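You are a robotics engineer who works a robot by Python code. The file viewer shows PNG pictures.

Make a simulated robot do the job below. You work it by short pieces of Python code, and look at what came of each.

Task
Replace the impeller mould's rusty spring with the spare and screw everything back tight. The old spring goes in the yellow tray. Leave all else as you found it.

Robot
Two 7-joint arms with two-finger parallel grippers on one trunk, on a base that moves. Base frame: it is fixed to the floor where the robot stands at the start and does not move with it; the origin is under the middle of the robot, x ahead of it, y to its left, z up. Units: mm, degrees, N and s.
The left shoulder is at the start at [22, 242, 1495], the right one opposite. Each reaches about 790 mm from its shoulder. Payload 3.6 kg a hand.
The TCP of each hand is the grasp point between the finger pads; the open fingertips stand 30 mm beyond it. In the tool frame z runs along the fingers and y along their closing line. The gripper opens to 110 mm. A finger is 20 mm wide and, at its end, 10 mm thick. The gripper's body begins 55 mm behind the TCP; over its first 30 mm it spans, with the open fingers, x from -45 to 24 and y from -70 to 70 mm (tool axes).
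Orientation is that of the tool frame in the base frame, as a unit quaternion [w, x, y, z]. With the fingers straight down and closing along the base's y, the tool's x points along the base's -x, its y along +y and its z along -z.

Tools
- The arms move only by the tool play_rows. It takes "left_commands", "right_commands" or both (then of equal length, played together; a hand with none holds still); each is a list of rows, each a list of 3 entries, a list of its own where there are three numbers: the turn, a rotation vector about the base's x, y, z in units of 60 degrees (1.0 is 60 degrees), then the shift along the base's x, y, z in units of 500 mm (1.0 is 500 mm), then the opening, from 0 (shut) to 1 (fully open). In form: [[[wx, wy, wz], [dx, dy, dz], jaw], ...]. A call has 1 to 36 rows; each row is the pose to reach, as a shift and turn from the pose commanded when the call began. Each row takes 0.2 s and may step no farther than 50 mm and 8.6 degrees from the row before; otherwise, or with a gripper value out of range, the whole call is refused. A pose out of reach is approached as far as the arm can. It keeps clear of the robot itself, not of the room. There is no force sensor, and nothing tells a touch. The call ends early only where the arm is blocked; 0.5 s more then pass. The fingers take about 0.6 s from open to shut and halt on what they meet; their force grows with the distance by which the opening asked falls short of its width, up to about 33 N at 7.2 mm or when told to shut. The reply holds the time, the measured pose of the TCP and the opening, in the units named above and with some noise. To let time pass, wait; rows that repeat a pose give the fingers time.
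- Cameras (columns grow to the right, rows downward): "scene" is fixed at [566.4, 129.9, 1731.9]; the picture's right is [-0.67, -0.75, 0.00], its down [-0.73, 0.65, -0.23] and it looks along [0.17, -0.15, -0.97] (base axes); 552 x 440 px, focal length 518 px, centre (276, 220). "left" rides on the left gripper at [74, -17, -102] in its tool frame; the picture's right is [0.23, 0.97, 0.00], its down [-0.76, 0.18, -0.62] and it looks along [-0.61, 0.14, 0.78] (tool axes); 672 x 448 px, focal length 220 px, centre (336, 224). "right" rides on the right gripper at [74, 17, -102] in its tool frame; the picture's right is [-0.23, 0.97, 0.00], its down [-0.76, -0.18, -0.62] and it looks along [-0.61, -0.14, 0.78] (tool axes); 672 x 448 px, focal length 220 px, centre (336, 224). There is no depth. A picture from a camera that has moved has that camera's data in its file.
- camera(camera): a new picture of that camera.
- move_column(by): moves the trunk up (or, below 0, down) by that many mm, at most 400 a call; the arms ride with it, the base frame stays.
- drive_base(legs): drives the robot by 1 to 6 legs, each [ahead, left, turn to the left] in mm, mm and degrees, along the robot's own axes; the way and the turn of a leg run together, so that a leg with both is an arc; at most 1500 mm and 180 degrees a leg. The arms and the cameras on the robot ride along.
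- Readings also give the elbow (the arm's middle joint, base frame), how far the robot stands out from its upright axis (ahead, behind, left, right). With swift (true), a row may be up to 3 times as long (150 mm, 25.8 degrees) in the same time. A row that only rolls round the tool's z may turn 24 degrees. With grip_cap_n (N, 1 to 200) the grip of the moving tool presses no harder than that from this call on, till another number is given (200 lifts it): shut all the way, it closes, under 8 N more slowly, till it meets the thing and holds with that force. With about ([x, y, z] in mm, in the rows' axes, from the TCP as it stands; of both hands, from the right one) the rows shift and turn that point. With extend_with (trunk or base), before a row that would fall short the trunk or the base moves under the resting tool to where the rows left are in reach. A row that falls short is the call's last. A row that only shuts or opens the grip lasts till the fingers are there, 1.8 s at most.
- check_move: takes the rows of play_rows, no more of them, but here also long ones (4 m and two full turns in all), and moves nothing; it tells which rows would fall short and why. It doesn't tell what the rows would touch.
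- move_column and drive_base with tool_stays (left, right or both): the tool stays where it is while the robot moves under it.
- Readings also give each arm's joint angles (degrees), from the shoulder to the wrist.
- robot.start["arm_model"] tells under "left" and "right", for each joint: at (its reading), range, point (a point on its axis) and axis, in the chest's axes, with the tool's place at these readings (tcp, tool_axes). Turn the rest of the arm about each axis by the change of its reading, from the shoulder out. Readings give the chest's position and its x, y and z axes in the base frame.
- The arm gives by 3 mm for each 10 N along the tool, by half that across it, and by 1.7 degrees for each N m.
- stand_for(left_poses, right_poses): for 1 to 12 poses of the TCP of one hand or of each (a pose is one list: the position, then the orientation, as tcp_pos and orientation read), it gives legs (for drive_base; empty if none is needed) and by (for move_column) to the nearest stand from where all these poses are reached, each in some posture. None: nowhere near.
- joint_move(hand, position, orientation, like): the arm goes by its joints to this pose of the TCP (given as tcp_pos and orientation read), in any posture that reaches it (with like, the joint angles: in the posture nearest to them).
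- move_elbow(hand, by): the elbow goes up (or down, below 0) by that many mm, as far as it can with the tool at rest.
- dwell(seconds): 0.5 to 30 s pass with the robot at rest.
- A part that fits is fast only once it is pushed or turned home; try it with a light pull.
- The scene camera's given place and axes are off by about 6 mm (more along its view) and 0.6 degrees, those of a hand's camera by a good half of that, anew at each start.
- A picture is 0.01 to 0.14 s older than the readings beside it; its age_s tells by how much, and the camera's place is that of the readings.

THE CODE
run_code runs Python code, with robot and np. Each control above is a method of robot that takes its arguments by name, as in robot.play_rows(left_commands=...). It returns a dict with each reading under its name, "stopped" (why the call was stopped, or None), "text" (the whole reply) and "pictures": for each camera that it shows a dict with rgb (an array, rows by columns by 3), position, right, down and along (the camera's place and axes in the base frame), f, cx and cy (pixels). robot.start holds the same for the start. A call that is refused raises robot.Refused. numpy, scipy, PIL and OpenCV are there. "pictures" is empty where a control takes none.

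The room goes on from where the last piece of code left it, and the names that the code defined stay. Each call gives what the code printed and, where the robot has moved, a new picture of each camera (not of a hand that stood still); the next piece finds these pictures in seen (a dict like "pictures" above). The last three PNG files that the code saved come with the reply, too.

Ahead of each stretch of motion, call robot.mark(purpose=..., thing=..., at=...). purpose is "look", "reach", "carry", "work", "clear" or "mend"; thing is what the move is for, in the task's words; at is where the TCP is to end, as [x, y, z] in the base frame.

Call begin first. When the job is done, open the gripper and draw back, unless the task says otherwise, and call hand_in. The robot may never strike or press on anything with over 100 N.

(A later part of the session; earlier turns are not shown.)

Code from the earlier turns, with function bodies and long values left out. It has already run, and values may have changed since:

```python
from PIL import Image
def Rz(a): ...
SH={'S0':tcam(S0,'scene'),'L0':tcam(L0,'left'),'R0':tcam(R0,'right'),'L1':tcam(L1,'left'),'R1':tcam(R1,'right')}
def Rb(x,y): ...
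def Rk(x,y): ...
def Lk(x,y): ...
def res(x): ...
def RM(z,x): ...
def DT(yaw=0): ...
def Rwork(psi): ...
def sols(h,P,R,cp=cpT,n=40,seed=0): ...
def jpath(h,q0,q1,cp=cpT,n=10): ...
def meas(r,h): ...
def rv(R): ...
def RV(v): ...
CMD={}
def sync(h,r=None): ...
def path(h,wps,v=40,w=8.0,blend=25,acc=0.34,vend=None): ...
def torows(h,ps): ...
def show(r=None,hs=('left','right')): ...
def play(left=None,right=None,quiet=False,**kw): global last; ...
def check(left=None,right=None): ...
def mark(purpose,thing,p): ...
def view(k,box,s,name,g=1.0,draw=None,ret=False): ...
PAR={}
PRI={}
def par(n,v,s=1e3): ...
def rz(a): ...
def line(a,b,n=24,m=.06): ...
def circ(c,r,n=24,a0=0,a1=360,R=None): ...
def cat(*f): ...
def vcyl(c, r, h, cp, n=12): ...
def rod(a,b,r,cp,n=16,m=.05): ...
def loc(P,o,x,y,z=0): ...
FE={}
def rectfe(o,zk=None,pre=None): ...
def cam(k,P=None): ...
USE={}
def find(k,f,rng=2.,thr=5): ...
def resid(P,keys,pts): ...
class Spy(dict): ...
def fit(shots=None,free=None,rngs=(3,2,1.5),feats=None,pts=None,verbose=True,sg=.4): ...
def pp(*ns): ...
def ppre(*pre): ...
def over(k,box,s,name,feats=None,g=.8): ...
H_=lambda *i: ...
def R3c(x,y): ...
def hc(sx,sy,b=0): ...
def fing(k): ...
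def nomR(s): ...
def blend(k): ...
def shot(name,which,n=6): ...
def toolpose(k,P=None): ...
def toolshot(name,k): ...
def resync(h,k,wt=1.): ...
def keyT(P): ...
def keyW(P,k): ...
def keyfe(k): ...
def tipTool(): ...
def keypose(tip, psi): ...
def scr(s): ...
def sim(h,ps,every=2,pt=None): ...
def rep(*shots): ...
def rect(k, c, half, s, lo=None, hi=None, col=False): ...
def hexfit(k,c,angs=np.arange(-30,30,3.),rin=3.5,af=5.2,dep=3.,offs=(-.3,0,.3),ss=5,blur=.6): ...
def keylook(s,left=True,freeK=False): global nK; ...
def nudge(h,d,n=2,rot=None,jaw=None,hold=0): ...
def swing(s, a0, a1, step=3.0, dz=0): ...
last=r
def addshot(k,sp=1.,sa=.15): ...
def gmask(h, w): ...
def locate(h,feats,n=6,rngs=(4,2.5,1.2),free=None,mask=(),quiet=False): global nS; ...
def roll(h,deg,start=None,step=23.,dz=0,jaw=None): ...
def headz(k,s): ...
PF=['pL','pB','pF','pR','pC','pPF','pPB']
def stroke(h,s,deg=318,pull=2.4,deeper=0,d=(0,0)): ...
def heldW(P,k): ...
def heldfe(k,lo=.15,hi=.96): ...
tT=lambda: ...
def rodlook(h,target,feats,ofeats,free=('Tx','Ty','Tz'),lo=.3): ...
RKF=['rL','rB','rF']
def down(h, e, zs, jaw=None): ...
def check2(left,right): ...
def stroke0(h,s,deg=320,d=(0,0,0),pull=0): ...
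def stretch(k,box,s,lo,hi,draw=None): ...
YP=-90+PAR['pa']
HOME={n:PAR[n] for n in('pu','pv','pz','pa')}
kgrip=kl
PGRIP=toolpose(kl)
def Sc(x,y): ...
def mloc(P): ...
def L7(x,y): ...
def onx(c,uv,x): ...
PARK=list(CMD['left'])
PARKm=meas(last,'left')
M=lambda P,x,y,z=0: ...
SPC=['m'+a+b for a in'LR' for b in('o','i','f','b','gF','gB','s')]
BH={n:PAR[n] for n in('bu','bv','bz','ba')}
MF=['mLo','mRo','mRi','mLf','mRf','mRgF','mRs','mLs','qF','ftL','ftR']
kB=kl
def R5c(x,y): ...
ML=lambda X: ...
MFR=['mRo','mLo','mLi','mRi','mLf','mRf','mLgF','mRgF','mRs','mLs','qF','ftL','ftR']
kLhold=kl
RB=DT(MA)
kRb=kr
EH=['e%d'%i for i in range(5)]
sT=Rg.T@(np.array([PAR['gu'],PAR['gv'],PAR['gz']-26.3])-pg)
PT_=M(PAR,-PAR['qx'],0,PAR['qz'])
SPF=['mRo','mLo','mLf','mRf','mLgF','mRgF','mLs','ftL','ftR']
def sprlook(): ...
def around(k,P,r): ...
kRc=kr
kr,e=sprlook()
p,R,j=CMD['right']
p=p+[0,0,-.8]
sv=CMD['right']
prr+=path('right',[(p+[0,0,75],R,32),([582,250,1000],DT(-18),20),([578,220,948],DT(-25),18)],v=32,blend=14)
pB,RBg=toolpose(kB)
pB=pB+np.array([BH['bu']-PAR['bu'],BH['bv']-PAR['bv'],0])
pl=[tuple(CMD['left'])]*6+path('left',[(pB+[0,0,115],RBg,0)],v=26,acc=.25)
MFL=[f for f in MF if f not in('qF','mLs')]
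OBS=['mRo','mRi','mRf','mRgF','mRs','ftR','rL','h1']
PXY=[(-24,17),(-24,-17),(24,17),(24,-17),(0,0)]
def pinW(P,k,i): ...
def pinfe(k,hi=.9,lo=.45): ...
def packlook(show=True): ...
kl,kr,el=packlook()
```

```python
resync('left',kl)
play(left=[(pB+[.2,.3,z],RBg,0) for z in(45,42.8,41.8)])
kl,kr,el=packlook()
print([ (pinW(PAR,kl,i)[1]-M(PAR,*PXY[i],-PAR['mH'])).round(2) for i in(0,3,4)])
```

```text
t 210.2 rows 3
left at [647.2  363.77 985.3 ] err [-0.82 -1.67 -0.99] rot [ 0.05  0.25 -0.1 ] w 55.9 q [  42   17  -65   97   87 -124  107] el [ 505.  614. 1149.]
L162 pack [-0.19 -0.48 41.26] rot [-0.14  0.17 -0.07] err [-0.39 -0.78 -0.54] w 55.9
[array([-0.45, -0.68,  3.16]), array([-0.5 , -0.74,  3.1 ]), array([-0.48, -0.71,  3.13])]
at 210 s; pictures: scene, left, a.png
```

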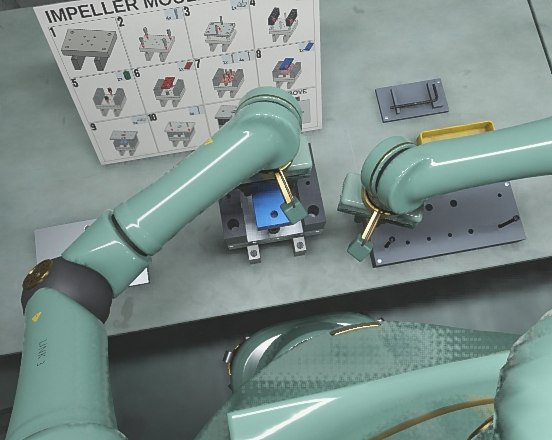

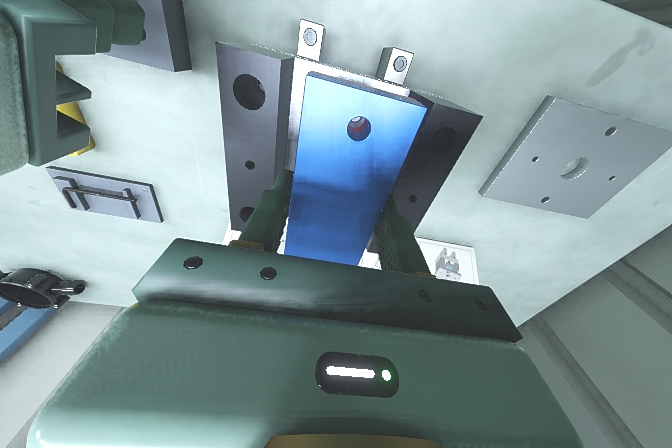

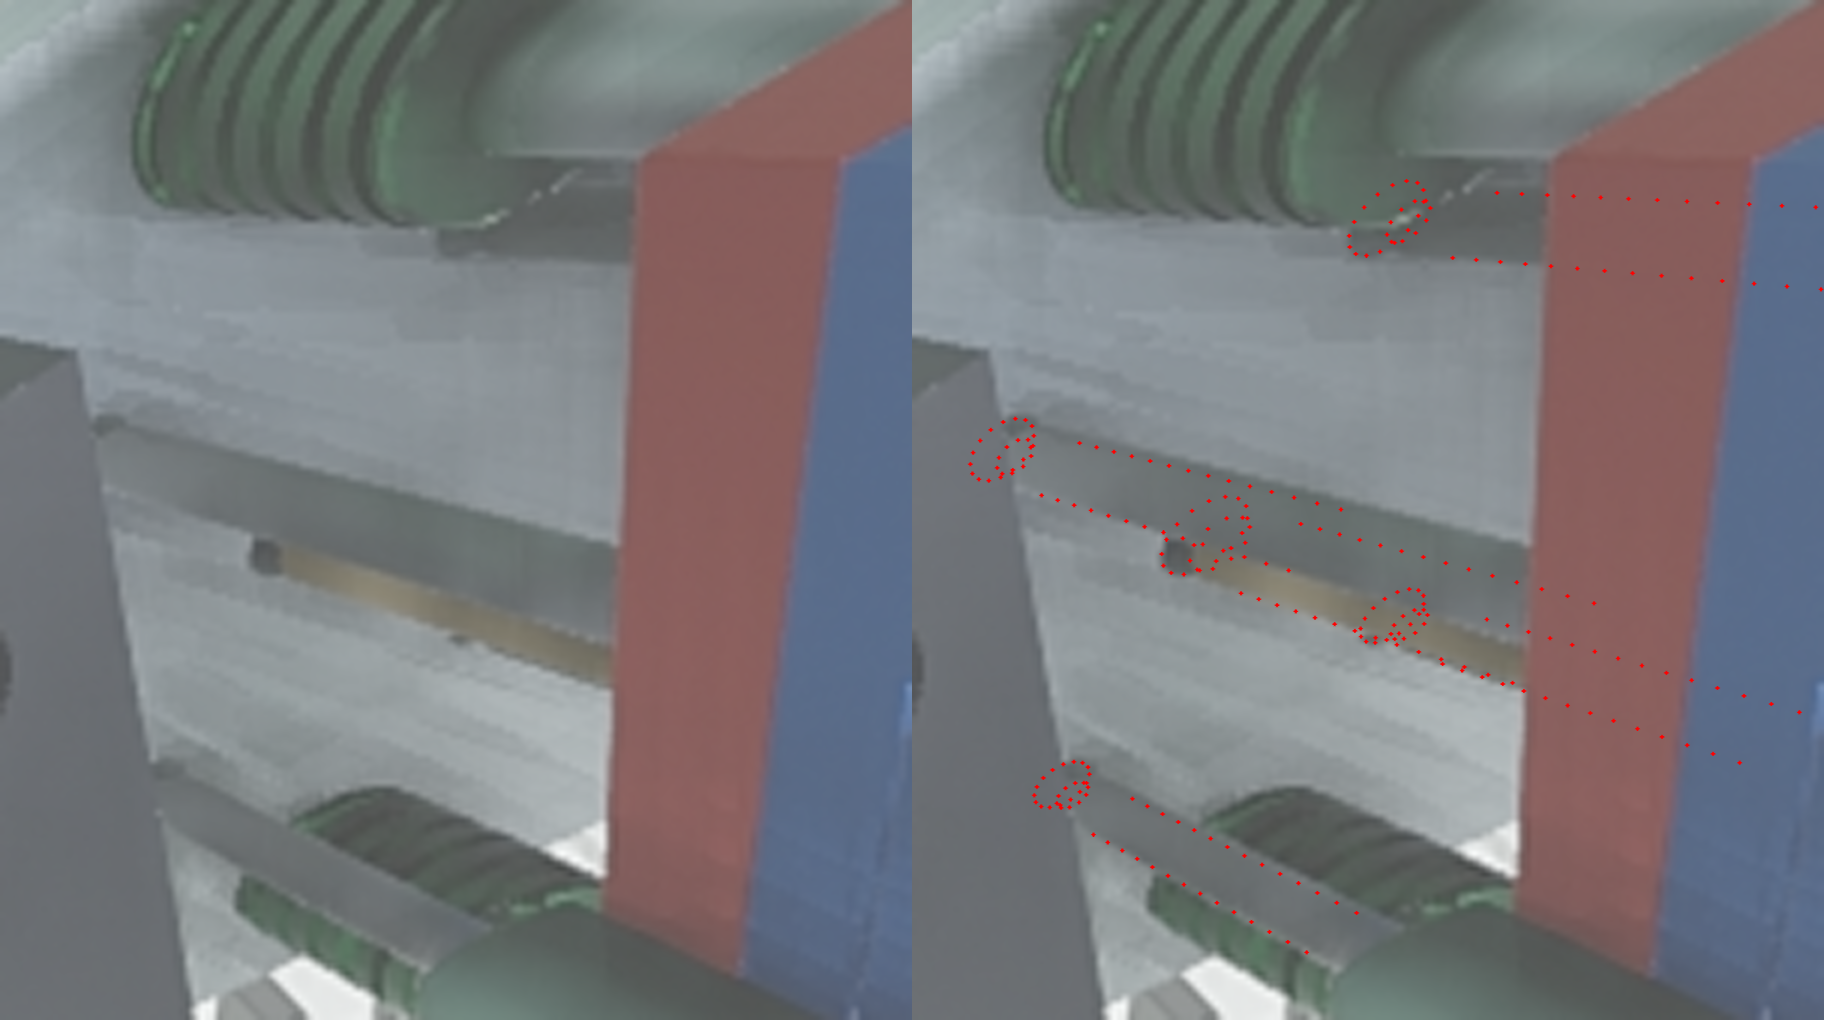

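```python
import inspect
shot('tmpS','scene',2)
Image.fromarray(SH['tmpS']['img'].astype(np.uint8)).resize((1104,880)).save('s.png')
kl,kr,el=packlook()
print(kl,kr,el)
```

```text
L164 pack [-0.19 -0.49 41.26] rot [-0.13  0.17 -0.07] err [-0.39 -0.79 -0.54] w 55.9
L164 R165 [-0.19 -0.49 41.26]
at 210 s; pictures: s.png, a.png
```

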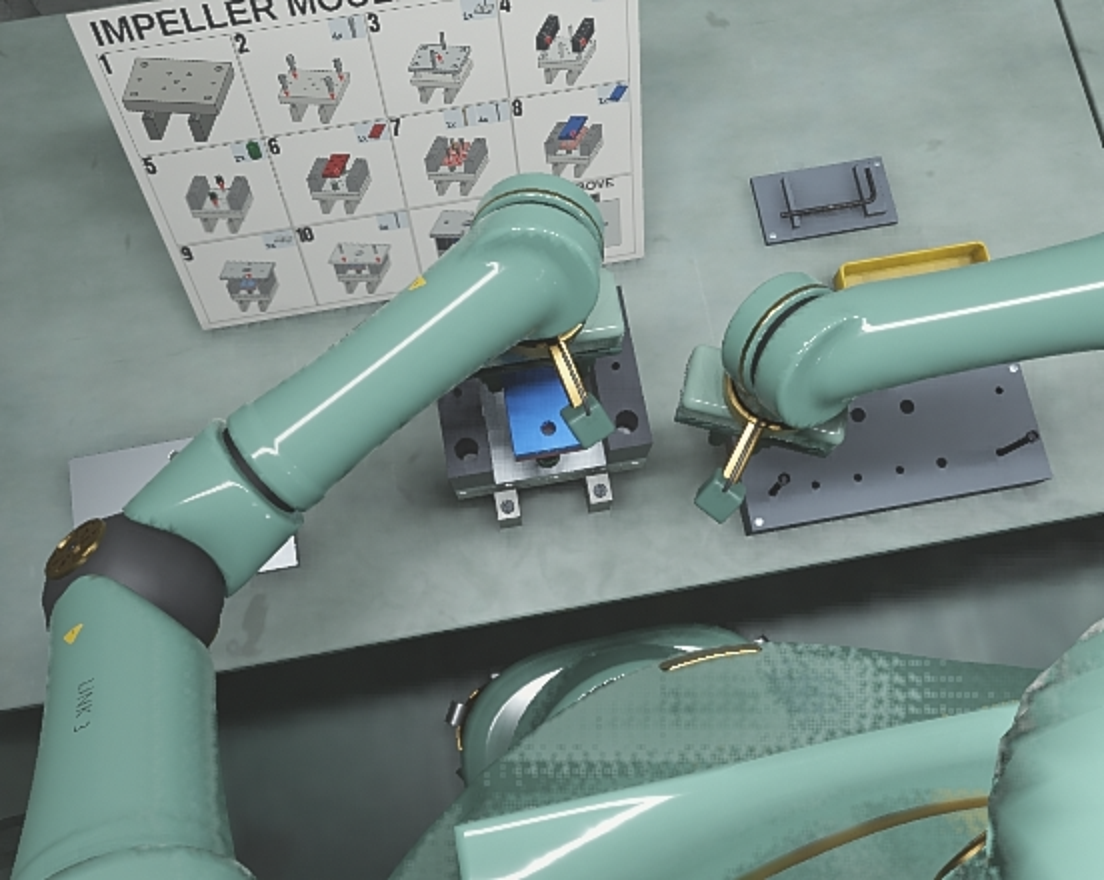

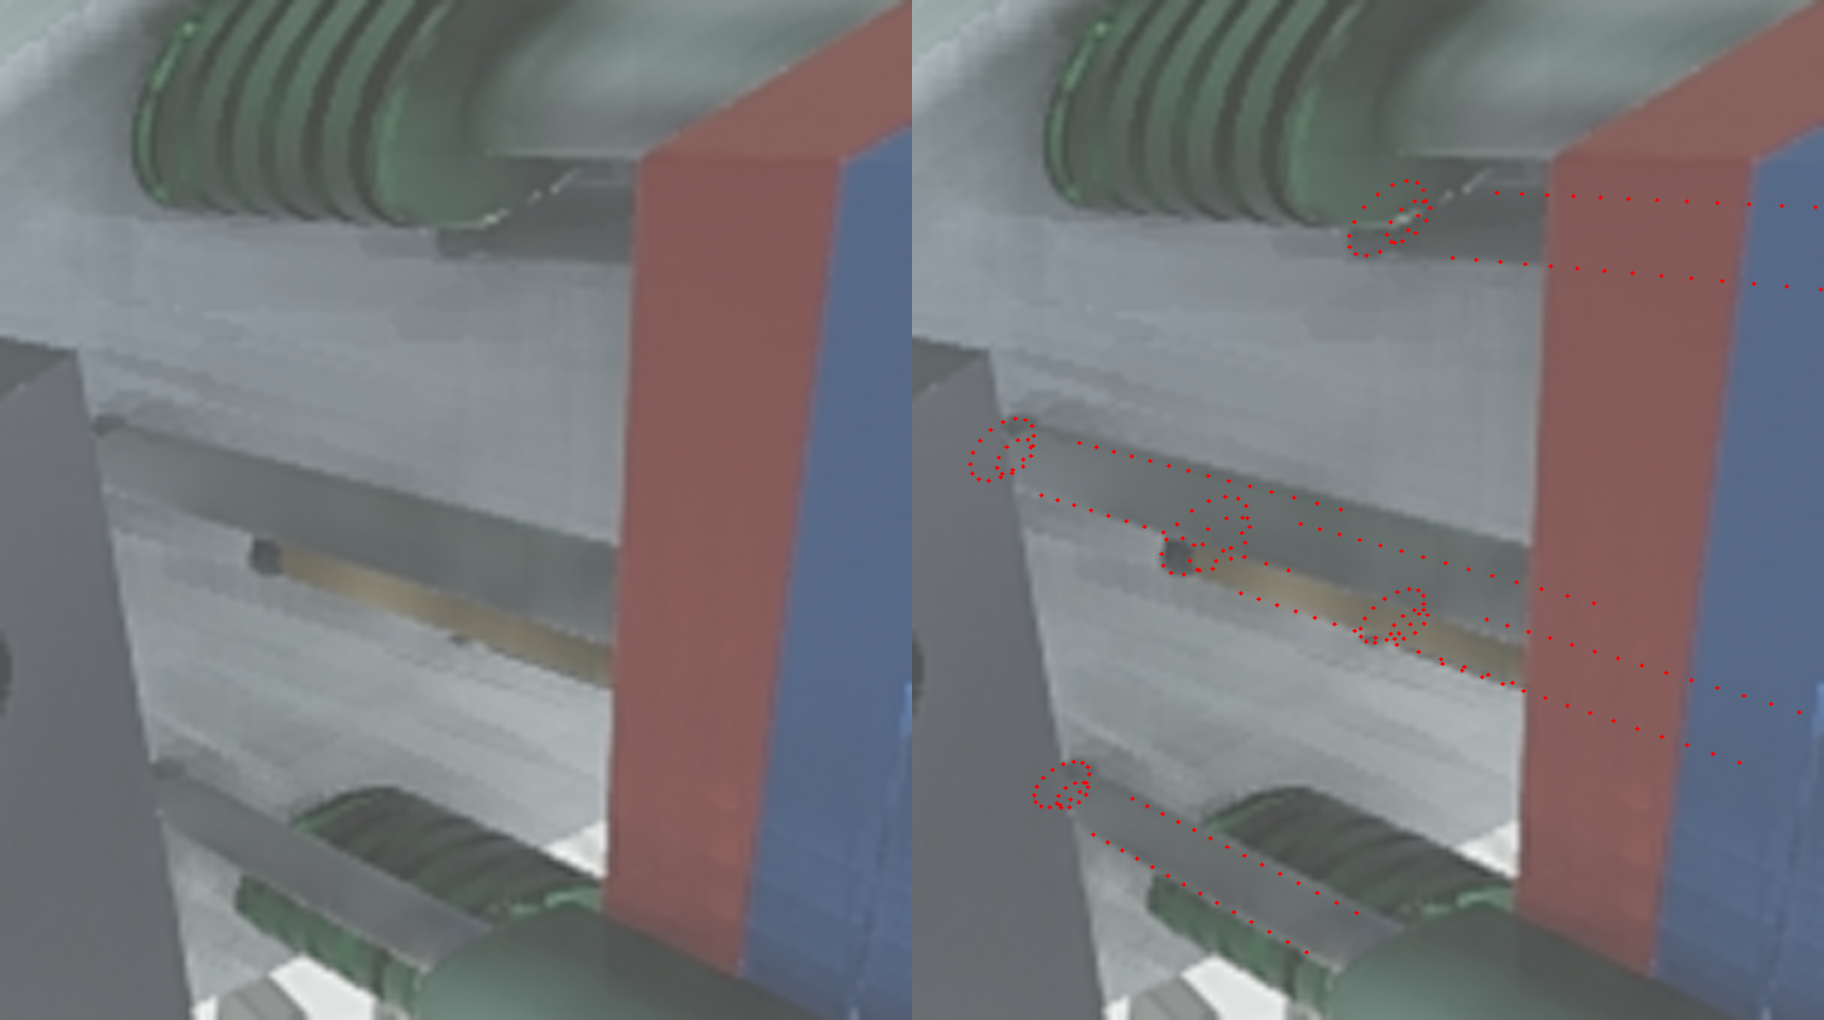

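```python
mark('carry','ejector plates with pins',pB)
play(left=down('left',[-.4,-.6,el[2]],(40.5,38.5,36.5,34.5)))
kl,kr,el=packlook()
```

```text
t 211.2 rows 4
left at [649.13 363.31 979.7 ] err [ 0.71 -2.73  0.17] rot [-0.06  0.22  0.01] w 55.9 q [  42   17  -65   96   86 -123  105] el [ 504.  613. 1148.]
L166 pack [ 0.23 -0.43 35.  ] rot [-0.13  0.19 -0.04] err [-0.37 -1.33 -0.04] w 55.9
at 211 s; pictures: scene, left, a.png
```

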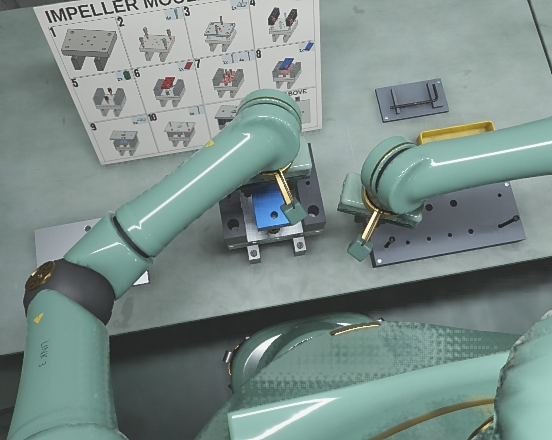

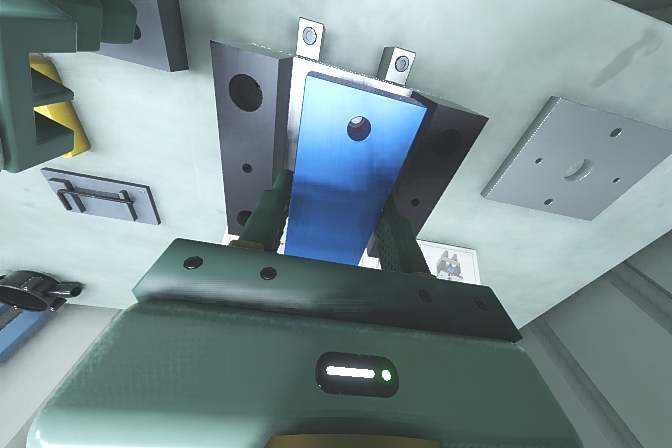

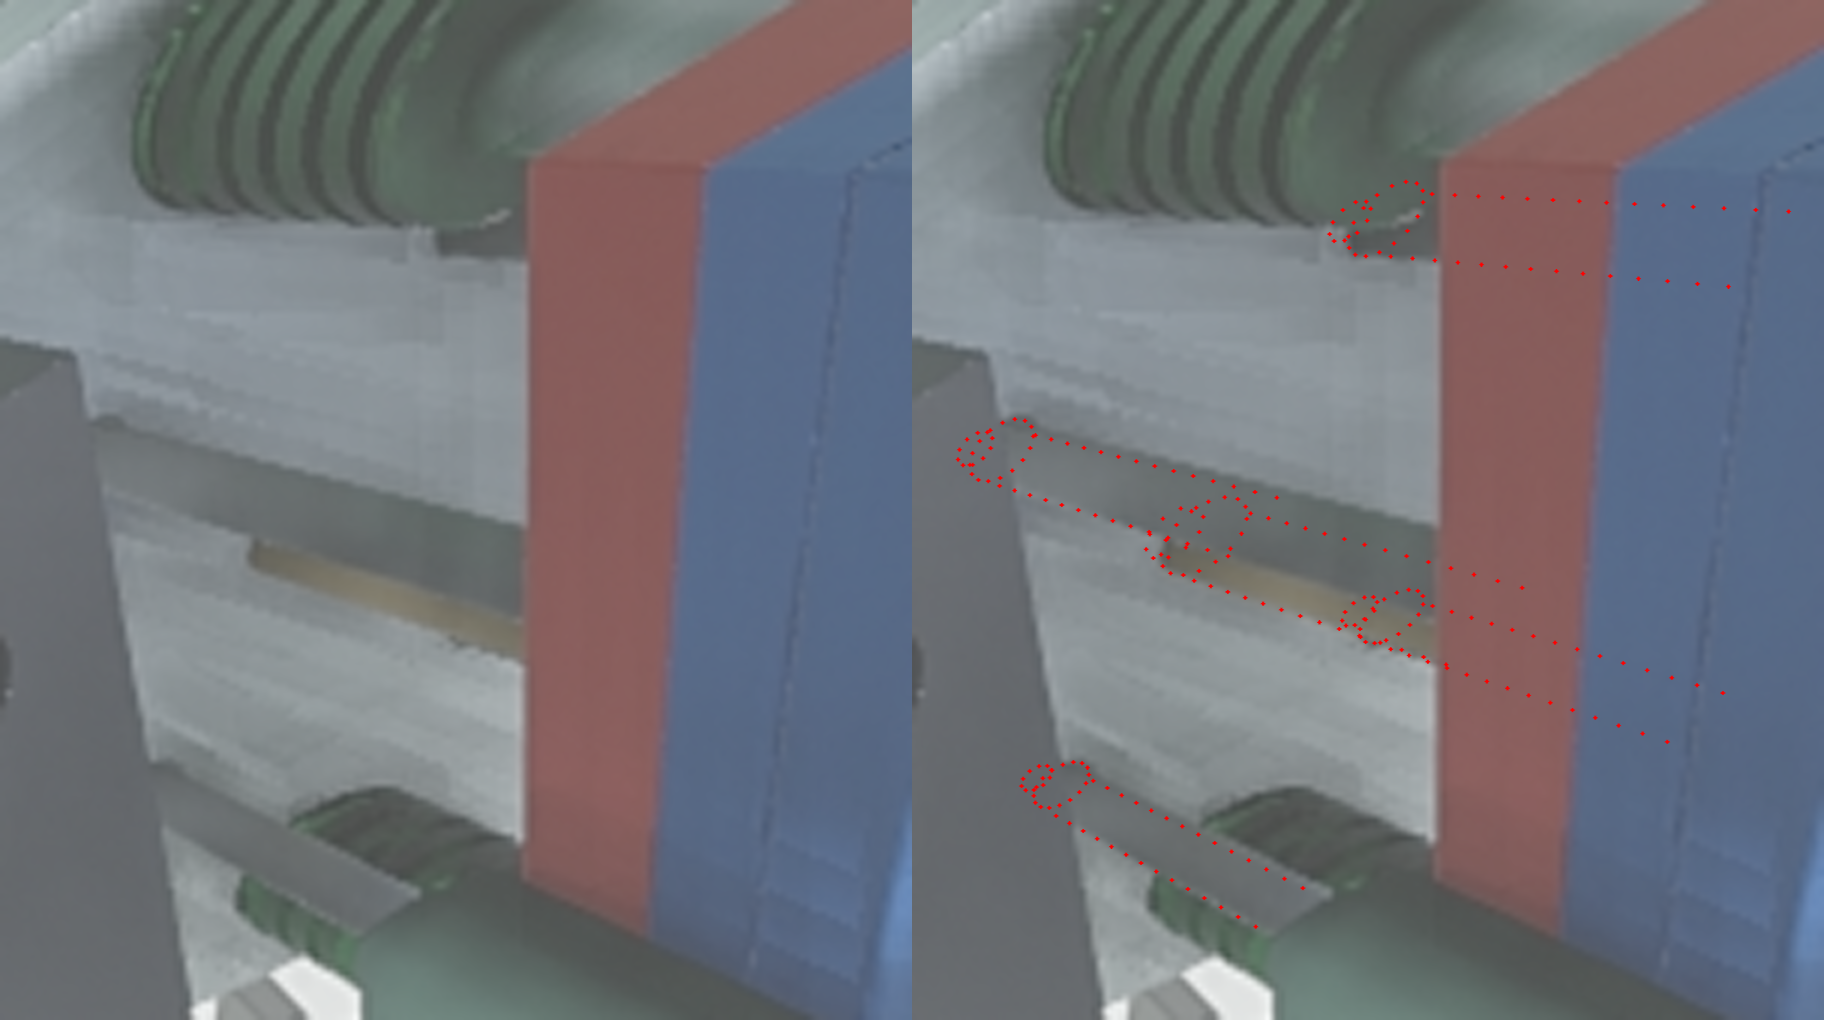

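```python
play(left=down('left',[0.1,-.1,el[2]],(33,31,28.5,26)))
kl,kr,el=packlook()
```

```text
t 212.4 rows 4
left at [647.55 365.5  971.3 ] err [-0.77 -0.64  0.77] rot [-0.12  0.44 -0.1 ] w 55.9 q [  41   17  -65   95   84 -121  104] el [ 500.  611. 1145.]
L168 pack [ 0.    0.21 26.28] rot [-0.18  0.23 -0.09] err [-0.5  -0.79  0.24] w 55.9
at 212 s; pictures: scene, left, a.png
```

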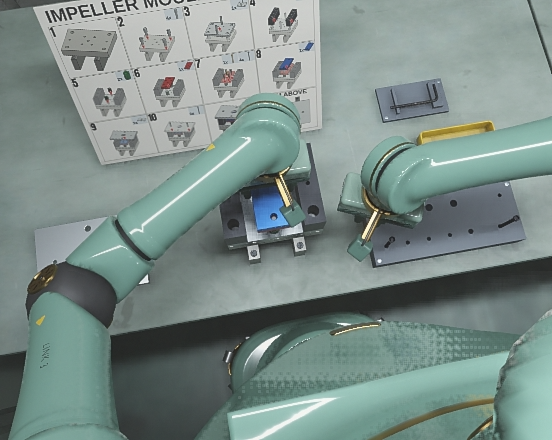

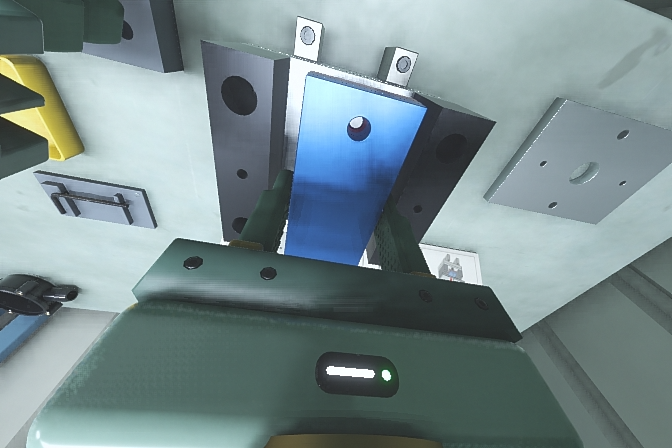

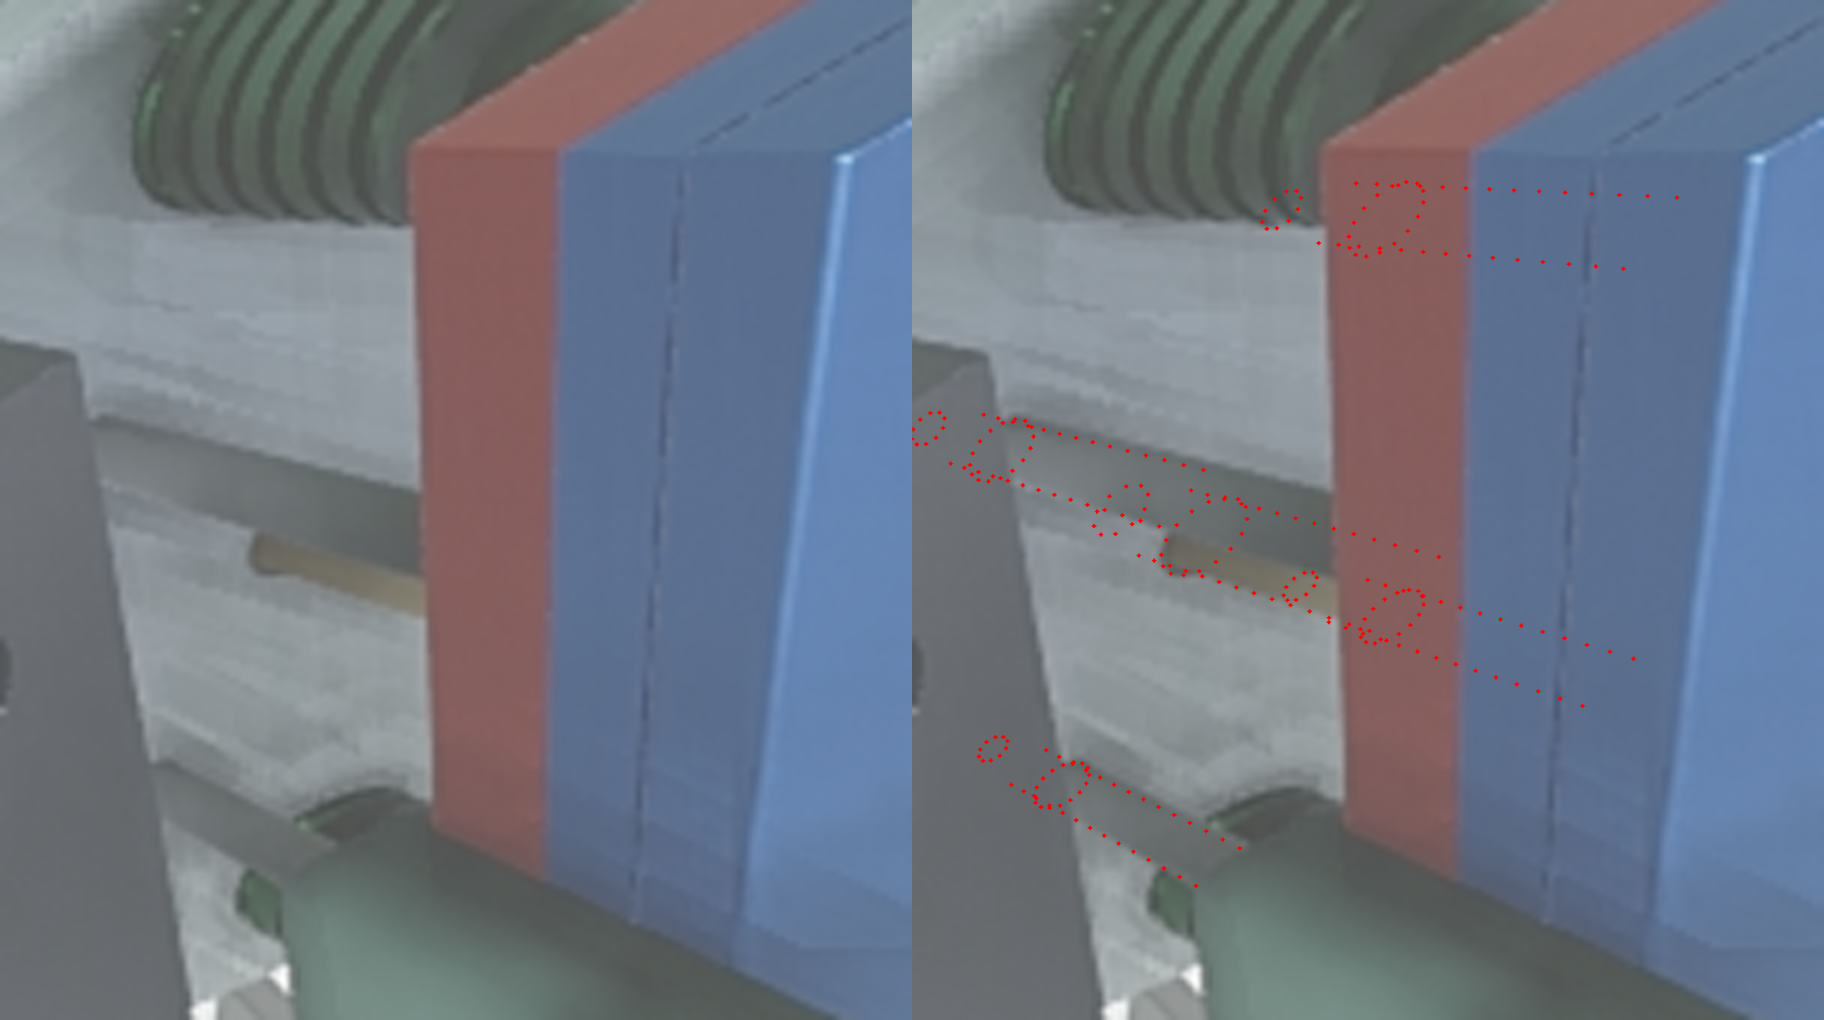

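```python
play(left=down('left',[0.,.25,el[2]],(24,20,15,10,6,3,1,0)))
kl,kr,el=packlook()
```

```text
t 214.3 rows 8
left at [646.73 365.12 944.3 ] err [-1.59 -0.77  0.05] rot [ 0.08  0.14 -0.1 ] w 55.9 q [  39   16  -65   91   79 -116   99] el [ 492.  606. 1137.]
L170 pack [-0.22 -0.28  0.16] rot [-0.09  0.06 -0.08] err [-0.72 -1.03  0.39] w 55.9
at 214 s; pictures: scene, left, a.png
```

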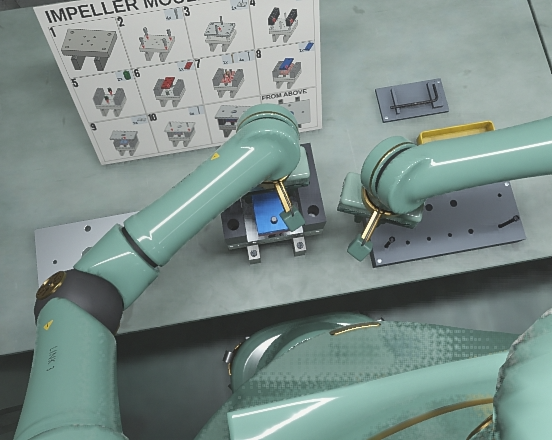

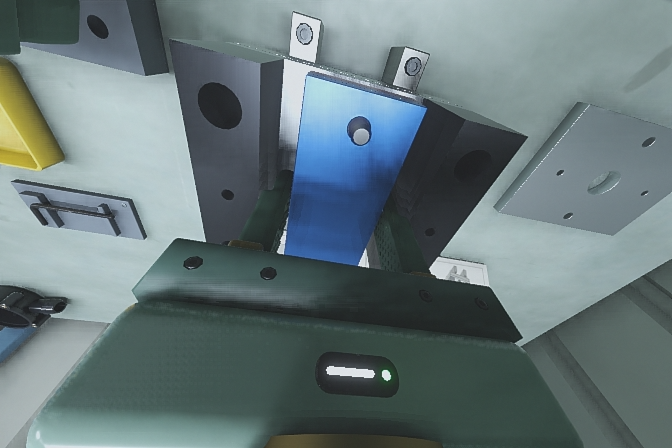

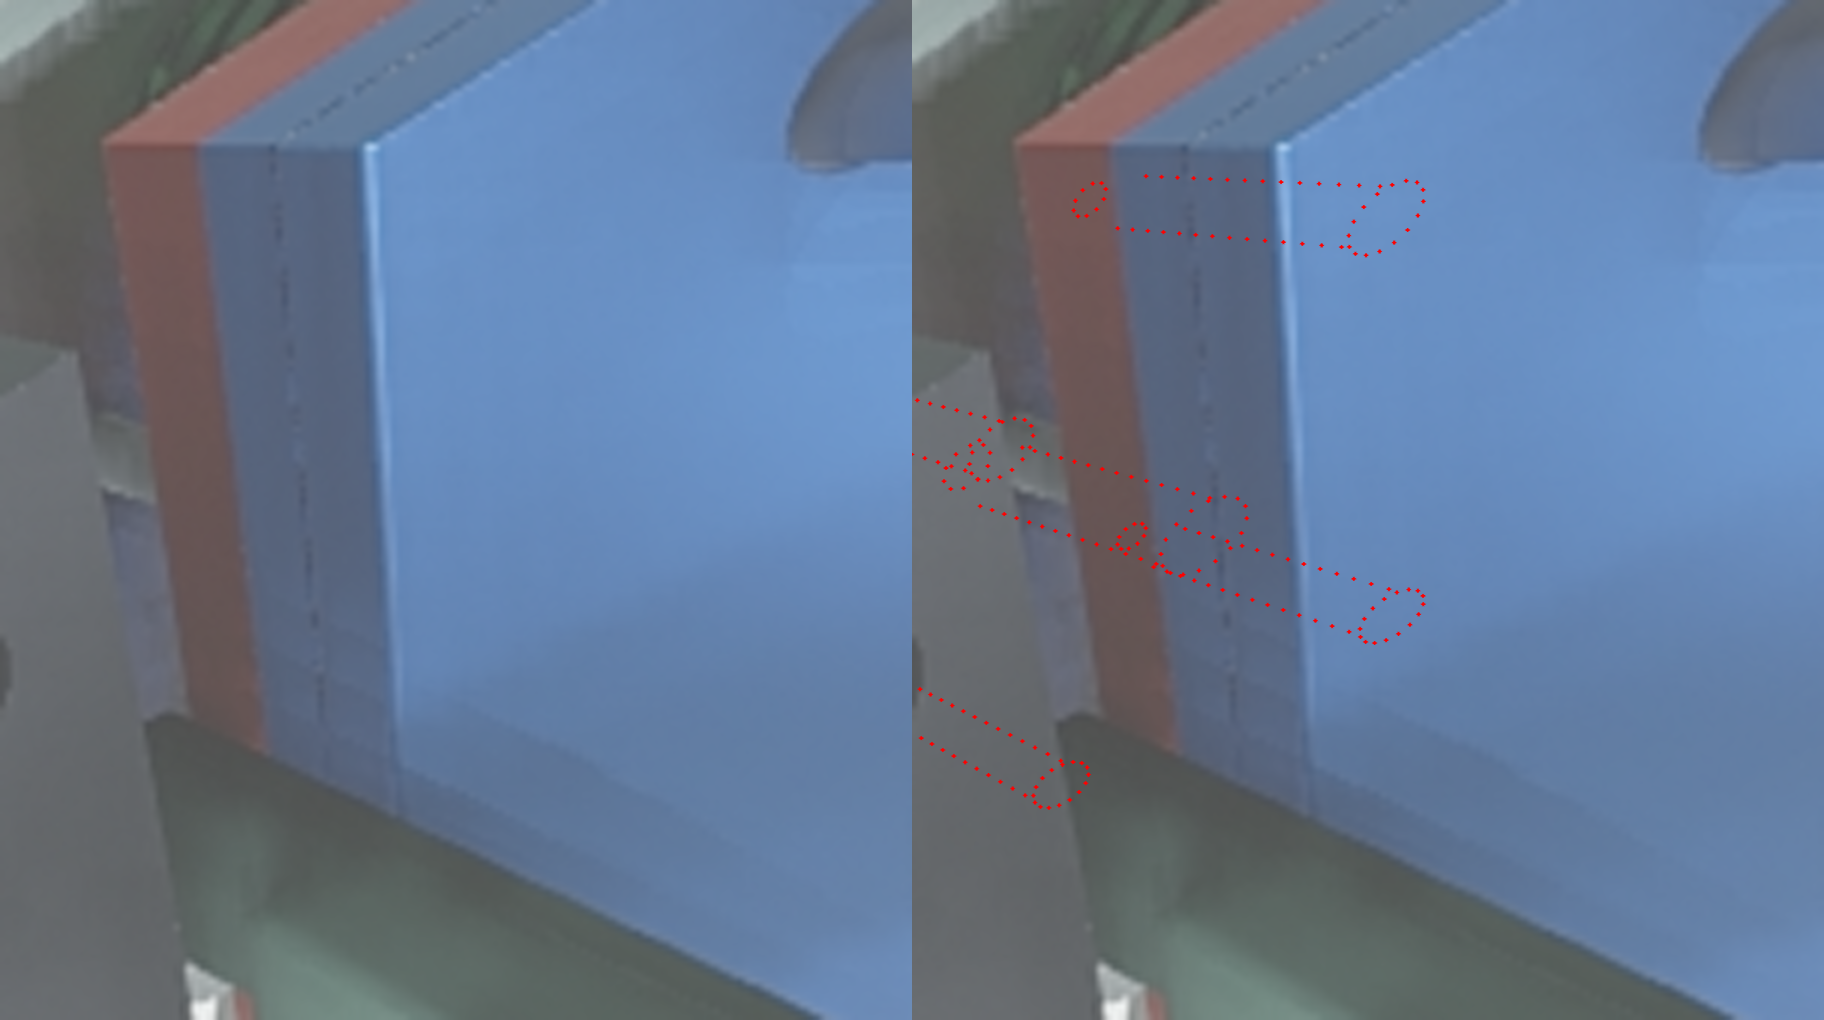

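```python
print(PARK,PARKm,YP,PGRIP,HOME,BH,kgrip)
print(PF,MF,MFL,MFR,SPF,OBS,SPC,RKF)
print(list(FE)[120:])
pg,Rg=toolpose(kgrip);print(pg,rv(Rg@DT(YP).T))
# parked plate as its own object 'w'
def defplate(o):
    for nm,s0,s1 in (('F',(-1,-1),(-1,1)),('B',(1,-1),(1,1)),('L',(-1,1),(1,1)),('R',(-1,-1),(1,-1))):
        FE[o+nm]=lambda P,cp,s0=s0,s1=s1:line(loc(P,o,s0[0]*P['pA'],s0[1]*P['pB']),loc(P,o,s1[0]*P['pA'],s1[1]*P['pB']))
    FE[o+'C']=lambda P,cp:circ(loc(P,o,0,0),P['pr'],40)
    FE[o+'PF']=lambda P,cp:circ(loc(P,o,-P['ppost'],0),P['ppr'])
    FE[o+'PB']=lambda P,cp:circ(loc(P,o,P['ppost'],0),P['ppr'])
    FE[o+'SL']=lambda P,cp:circ(loc(P,o,0,63),3.5)
    FE[o+'SR']=lambda P,cp:circ(loc(P,o,0,-63),3.5)
    return [o+n for n in('F','B','L','R','C','PF','PB','SL','SR')]
print([k for k in PAR if k[0]=='w'],[k for k in FE if k[0]=='w'])
print({k:PAR[k] for k in('pu','pv','pz','pa','pA','pB','pr','ppost','ppr')})
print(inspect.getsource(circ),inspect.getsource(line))
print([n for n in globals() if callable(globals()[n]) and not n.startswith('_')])
```

```text
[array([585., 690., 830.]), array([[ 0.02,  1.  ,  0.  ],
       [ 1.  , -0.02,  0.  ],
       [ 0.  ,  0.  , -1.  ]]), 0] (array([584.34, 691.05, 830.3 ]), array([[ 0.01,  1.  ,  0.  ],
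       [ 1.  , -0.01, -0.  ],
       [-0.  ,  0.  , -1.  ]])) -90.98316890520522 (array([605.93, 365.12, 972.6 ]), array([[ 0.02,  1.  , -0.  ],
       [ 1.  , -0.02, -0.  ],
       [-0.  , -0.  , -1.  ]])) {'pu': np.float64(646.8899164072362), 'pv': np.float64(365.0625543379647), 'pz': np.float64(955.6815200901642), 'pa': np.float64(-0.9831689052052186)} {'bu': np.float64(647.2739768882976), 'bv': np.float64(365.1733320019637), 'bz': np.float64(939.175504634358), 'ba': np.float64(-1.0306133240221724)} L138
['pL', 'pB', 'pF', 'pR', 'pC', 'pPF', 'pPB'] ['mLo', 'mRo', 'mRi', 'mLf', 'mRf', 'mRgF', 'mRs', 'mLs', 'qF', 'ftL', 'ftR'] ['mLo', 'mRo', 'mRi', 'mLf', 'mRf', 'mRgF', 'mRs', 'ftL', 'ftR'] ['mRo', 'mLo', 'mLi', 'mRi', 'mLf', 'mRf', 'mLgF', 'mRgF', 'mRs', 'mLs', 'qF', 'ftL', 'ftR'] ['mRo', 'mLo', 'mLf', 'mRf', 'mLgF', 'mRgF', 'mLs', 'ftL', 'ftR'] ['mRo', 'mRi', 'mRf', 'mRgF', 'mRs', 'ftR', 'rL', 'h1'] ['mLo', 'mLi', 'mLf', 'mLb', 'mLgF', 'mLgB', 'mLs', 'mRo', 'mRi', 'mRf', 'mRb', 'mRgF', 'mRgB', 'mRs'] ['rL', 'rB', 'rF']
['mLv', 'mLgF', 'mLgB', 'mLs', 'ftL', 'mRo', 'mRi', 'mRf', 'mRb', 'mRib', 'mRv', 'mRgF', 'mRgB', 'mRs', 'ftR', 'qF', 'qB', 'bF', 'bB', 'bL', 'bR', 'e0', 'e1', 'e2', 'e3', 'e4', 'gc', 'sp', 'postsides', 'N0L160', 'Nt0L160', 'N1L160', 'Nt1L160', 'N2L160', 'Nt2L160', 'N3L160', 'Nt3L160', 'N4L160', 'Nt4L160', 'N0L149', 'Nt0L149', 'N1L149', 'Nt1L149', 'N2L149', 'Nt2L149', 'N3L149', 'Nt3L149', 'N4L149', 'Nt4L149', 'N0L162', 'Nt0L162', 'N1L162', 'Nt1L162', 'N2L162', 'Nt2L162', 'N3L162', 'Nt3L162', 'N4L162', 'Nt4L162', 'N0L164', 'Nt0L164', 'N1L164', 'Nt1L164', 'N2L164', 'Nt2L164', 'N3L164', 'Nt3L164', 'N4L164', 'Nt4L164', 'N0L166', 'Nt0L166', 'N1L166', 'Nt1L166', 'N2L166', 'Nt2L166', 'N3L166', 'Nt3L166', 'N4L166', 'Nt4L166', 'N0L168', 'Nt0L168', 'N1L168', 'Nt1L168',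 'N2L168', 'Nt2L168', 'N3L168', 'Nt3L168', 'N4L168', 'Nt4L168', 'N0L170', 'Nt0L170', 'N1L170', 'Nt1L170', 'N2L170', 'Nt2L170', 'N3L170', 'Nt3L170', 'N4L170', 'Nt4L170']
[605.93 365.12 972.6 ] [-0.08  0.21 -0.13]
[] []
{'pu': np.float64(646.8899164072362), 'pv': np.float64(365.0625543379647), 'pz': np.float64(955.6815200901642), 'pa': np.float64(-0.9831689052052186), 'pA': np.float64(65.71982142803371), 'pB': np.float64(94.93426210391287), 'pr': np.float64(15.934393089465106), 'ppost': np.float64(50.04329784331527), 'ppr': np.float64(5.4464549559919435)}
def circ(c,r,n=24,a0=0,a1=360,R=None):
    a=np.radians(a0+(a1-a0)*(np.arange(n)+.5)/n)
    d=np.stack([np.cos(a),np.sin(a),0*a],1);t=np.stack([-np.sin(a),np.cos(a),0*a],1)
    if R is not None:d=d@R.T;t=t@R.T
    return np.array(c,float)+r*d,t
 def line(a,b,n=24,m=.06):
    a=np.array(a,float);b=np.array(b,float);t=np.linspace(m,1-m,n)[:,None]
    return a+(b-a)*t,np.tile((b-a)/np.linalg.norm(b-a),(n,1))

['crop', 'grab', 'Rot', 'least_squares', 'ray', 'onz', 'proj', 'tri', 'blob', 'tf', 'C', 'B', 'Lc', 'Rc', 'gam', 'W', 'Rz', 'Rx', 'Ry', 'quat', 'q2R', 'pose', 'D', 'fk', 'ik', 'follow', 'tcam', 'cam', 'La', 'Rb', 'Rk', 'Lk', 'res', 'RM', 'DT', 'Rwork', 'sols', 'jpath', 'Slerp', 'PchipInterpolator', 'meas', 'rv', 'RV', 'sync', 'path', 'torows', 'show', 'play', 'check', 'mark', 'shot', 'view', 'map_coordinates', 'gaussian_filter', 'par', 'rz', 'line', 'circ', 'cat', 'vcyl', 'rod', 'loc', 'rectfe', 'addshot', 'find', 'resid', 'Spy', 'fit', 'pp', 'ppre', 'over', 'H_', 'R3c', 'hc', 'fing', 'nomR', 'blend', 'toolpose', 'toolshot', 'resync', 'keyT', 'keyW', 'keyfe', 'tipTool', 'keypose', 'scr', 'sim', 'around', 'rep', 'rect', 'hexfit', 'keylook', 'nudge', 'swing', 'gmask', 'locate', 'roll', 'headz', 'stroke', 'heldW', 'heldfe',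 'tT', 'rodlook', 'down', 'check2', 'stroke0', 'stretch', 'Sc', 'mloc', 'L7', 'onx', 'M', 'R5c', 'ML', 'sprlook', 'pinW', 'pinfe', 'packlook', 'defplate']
at 214 s; pictures: none, as the robot has not moved
```

```python
WF=defplate('w')
c_h=np.array([HOME['pu'],HOME['pv'],HOME['pz']])
dR=PARKm[1]@PGRIP[1].T;c_w=PARKm[0]+dR@(c_h-PGRIP[0]);print(c_w,rv(dR))
for n,v,s in (('wu',c_w[0],2),('wv',c_w[1],2),('wz',814.5,.7),('wa',HOME['pa']+rv(dR)[2],1)):
    PAR[n]=v;PRI[n]=(v,s)
ks=['L166','L168','L170']
for k in ks: USE[k]=MFL+WF
fit(shots=ks,free=lambda n:n in('wu','wv','wz','wa') or '.' in n,rngs=(3,2,1.2),sg=.25);pp('wu','wv','wz','wa')
over('L170',(480,80,672,260),6,'a.png')
def gripW():
    R=Rz(PAR['wa']-HOME['pa']);return np.array([PAR['wu'],PAR['wv'],PAR['wz']])+R@(PGRIP[0]-c_h),DT(YP+PAR['wa']-HOME['pa'])
print(gripW())
pw,Rw_=gripW()
p,R,j=CMD['left']
sv=list(CMD['left']);CMD['left']=[p,R,63]
ps=path('left',[(p+[0,0,65],R,63),((630,470,1005),DT(-30),65),(pw+[0,0,120],Rw_,65),(pw+[0,0,42],Rw_,65)],blend=30)
CMD['left']=sv
sim('left',ps,1);check(left=ps)
```

```text
[625.43 691.26 813.72] [ 0.07 -0.47  0.35]
L166 mLo:16/0.05 mRo:20/0.14 mRi:12/0.18 mLf:12/0.10 mRf:12/0.11 mRgF:24/0.15 mRs:16/0.14 ftL:16/0.19 ftR:16/0.15 wF:19/0.27 wB:24/0.16 wL:20/0.04 wR:24/0.07 wC:32/0.28 wPF:24/0.33 wPB:24/0.29 wSL:24/0.14 wSR:24/0.16 [-0.37  0.98  0.25 -0.04  0.    0.01]
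L168 mLo:16/0.04 mRo:20/0.12 mRi:11/0.18 mLf:12/0.10 mRf:11/0.10 mRgF:24/0.15 mRs:16/0.19 ftL:16/0.23 ftR:16/0.13 wF:17/0.33 wB:24/0.16 wL:19/0.03 wR:24/0.07 wC:37/0.28 wPF:24/0.28 wPB:24/0.30 wSL:24/0.18 wSR:24/0.23 [-0.16  0.17  0.28  0.05 -0.09  0.  ]
L170 mLo:15/0.04 mRo:19/0.11 mRi:9/0.11 mLf:12/0.09 mRf:9/0.17 mRgF:24/0.20 mRs:16/0.26 ftL:16/0.18 ftR:16/0.15 wF:9/0.20 wB:24/0.12 wL:13/0.04 wR:24/0.09 wC:33/0.31 wPF:24/0.34 wPB:24/0.32 wSL:24/0.21 wSR:24/0.26 [ 0.57  0.64  0.37 -0.2  -0.   -0.03]
wu=625.96(0.08) wv=690.11(0.14) wz=814.16(0.20) wa=-0.73(0.04)
(array([585.  , 689.98, 831.08]), array([[ 0.01,  1.  ,  0.  ],
       [ 1.  , -0.01,  0.  ],
       [ 0.  ,  0.  , -1.  ]]))
0 [648. 366. 958.]  cam [ 575.  350. 1060.] [  40.   16.  -65.   93.   81. -118.  101.] 0.0
1 [648. 366. 984.]  cam [ 575.  350. 1086.] [  42.   17.  -64.   97.   87. -124.  106.] 0.0
2 [ 646.  378. 1007.]  cam [ 572.  366. 1109.] [  44.   20.  -64.  101.   92. -127.  107.] 0.0
3 [ 642.  405. 1008.]  cam [ 567.  403. 1110.] [  43.   24.  -63.  105.   93. -127.   98.] 0.0
4 [ 637.  433. 1007.]  cam [ 562.  441. 1109.] [  41.   29.  -61.  108.   93. -126.   88.] 0.0
5 [ 632.  461. 1005.]  cam [ 559.  480. 1107.] [  39.   34.  -59.  111.   92. -124.   77.] 0.0
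6 [ 626.  489. 1000.]  cam [ 557.  518. 1102.] [  36.   38.  -56.  113.   91. -122.   65.] 0.0
7 [620. 518. 993.]  cam [ 555.  556. 1095.] [  32.   43.  -54.  114.   89. -119.   52.] 0.0
8 [614. 546. 986.]  cam [ 555.  593. 1088.] [  29.   47.  -51.  115.   88. -114.   38.] 0.0
9 [609. 575. 979.]  cam [ 556.  629. 1081.] [  26.   51.  -49.  115.   86. -110.   25.] 0.0
10 [603. 603. 972.]  cam [ 558.  664. 1074.] [  23.   55.  -46.  114.   85. -105.   11.] 0.0
11 [597. 632. 965.]  cam [ 561.  698. 1067.] [ 20.  59. -44. 113.  84. -99.  -3.] 0.0
12 [591. 660. 958.]  cam [ 565.  731. 1060.] [ 17.  63. -43. 111.  83. -94. -16.] 0.0
13 [586. 684. 946.]  cam [ 568.  757. 1048.] [ 14.  65. -42. 108.  82. -88. -28.] 0.0
14 [585. 690. 913.]  cam [ 569.  763. 1015.] [ 12.  61. -42. 103.  78. -84. -35.] 0.0
15 [585. 690. 886.]  cam [569. 763. 988.] [ 12.  58. -43.  98.  75. -81. -38.] 0.0
16 [585. 690. 873.]  cam [569. 763. 975.] [ 12.  57. -43.  95.  73. -80. -39.] 0.0
left every row is in reach
at 214 s; pictures: scene, a.png
```

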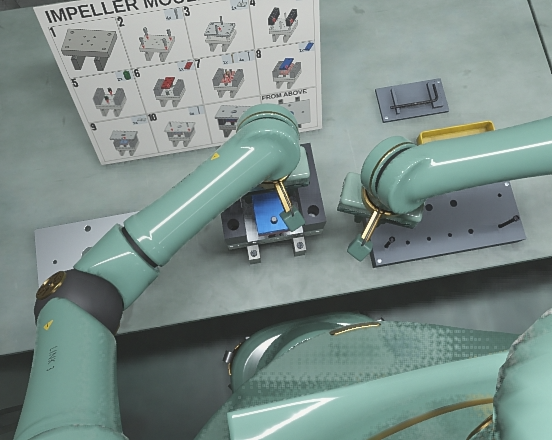

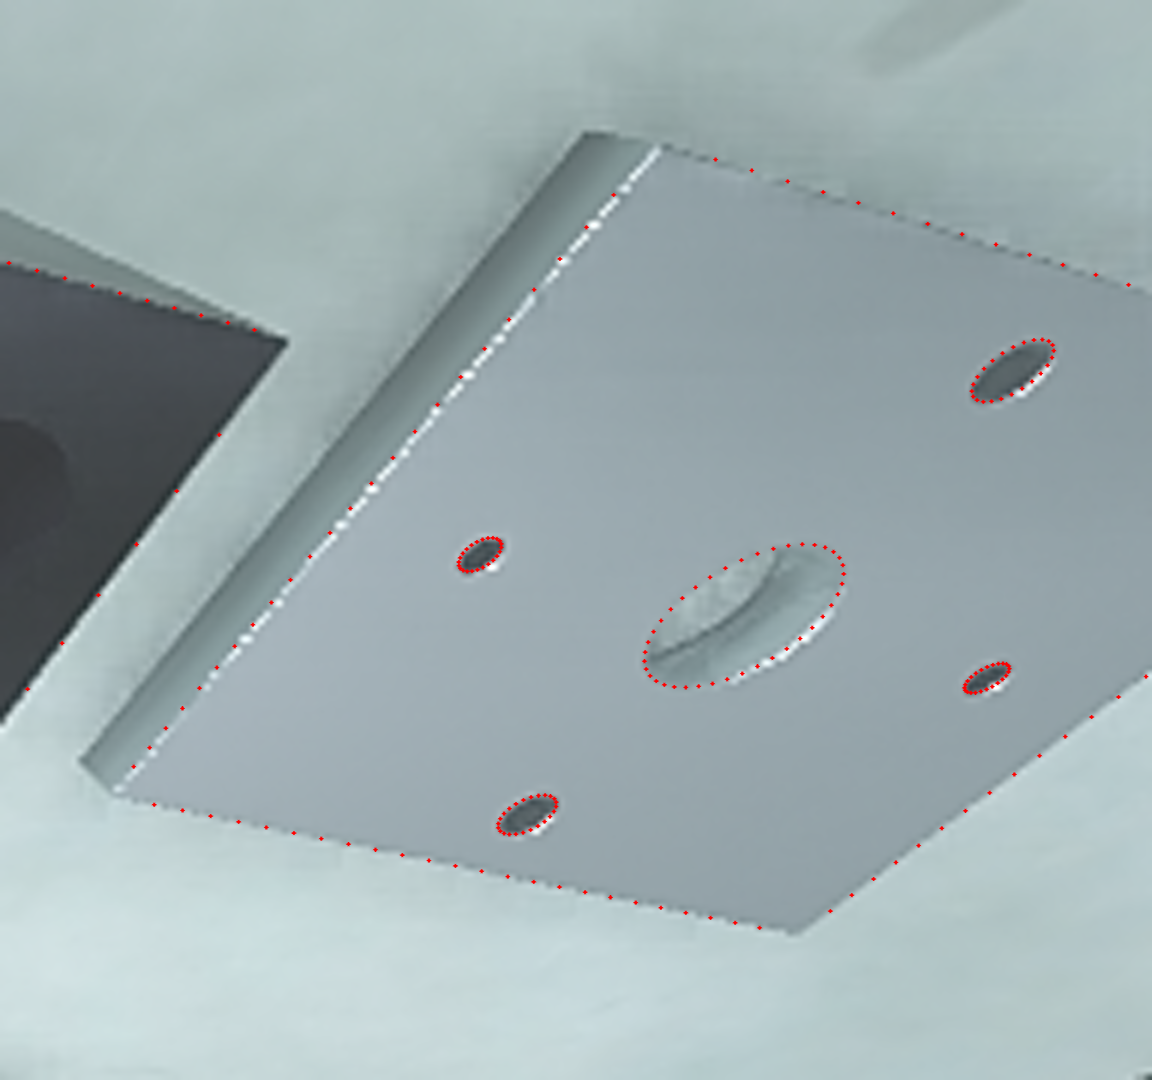

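```python
p,R,j=CMD['left']
mark('clear','ejector plates with pins',p+[0,0,60])
play(left=[(p,R,63)],quiet=True)
mark('reach','top plate',pw)
ps=path('left',[(p+[0,0,65],R,63),((630,470,1005),DT(-30),65),(pw+[0,0,110],Rw_,65),(pw+[0,0,26],Rw_,65)],blend=30)
play(left=ps)
ko=locate('right',OBS+['bF','bL','bR','bB'],free=('bu','bv','bz','ba'));pp('bu','bv','bz','ba');print(BH)
k=locate('left',WF);print(toolpose(k)[0]-pw,rv(toolpose(k)[1]@Rw_.T))
over(ko,(400,0,672,300),4,'a.png');over(k,(0,0,672,448),2,'b.png')
```

```text
t 218.6 rows 17
left at [584.62 687.71 857.9 ] err [-0.38 -2.28  0.82] rot [ 0.2  -0.11  0.28] w 64.6 q [ 12  55 -46  92  72 -77 -40] el [ 350.  791. 1188.]
R172 mRo:13/0.05 mRi:20/0.16 mRf:12/0.04 mRgF:24/0.15 mRs:16/0.13 ftR:16/0.32 rL:24/0.04 h1:16/0.12 bF:10/0.06 bL:0/0.00 bR:22/0.15 bB:17/0.08 [ 0.44  0.25 -0.46 -0.1  -0.04  0.01]
R172 tool [575.49 218.13 947.68] err [-2.51 -1.87 -0.32] rot [ 0.08  0.16 -0.34]
bu=646.91(0.13) bv=365.20(0.12) bz=939.46(0.19) ba=-0.98(0.07)
{'bu': np.float64(647.2739768882976), 'bv': np.float64(365.1733320019637), 'bz': np.float64(939.175504634358), 'ba': np.float64(-1.0306133240221724)}
L173 wF:24/0.17 wB:12/0.16 wL:22/0.08 wR:0/0.00 wC:28/0.14 wPF:24/0.08 wPB:24/0.12 wSL:24/0.37 wSR:24/0.08 [ 0.29 -1.    1.48 -0.04 -0.01 -0.09]
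L173 tool [584.88 687.56 859.08] err [-0.12 -2.42  2.  ] rot [ 0.15 -0.14  0.2 ]
[-0.12 -2.42 28.  ] [ 0.15 -0.14  0.2 ]
at 219 s; pictures: scene, left, a.png, b.png
```

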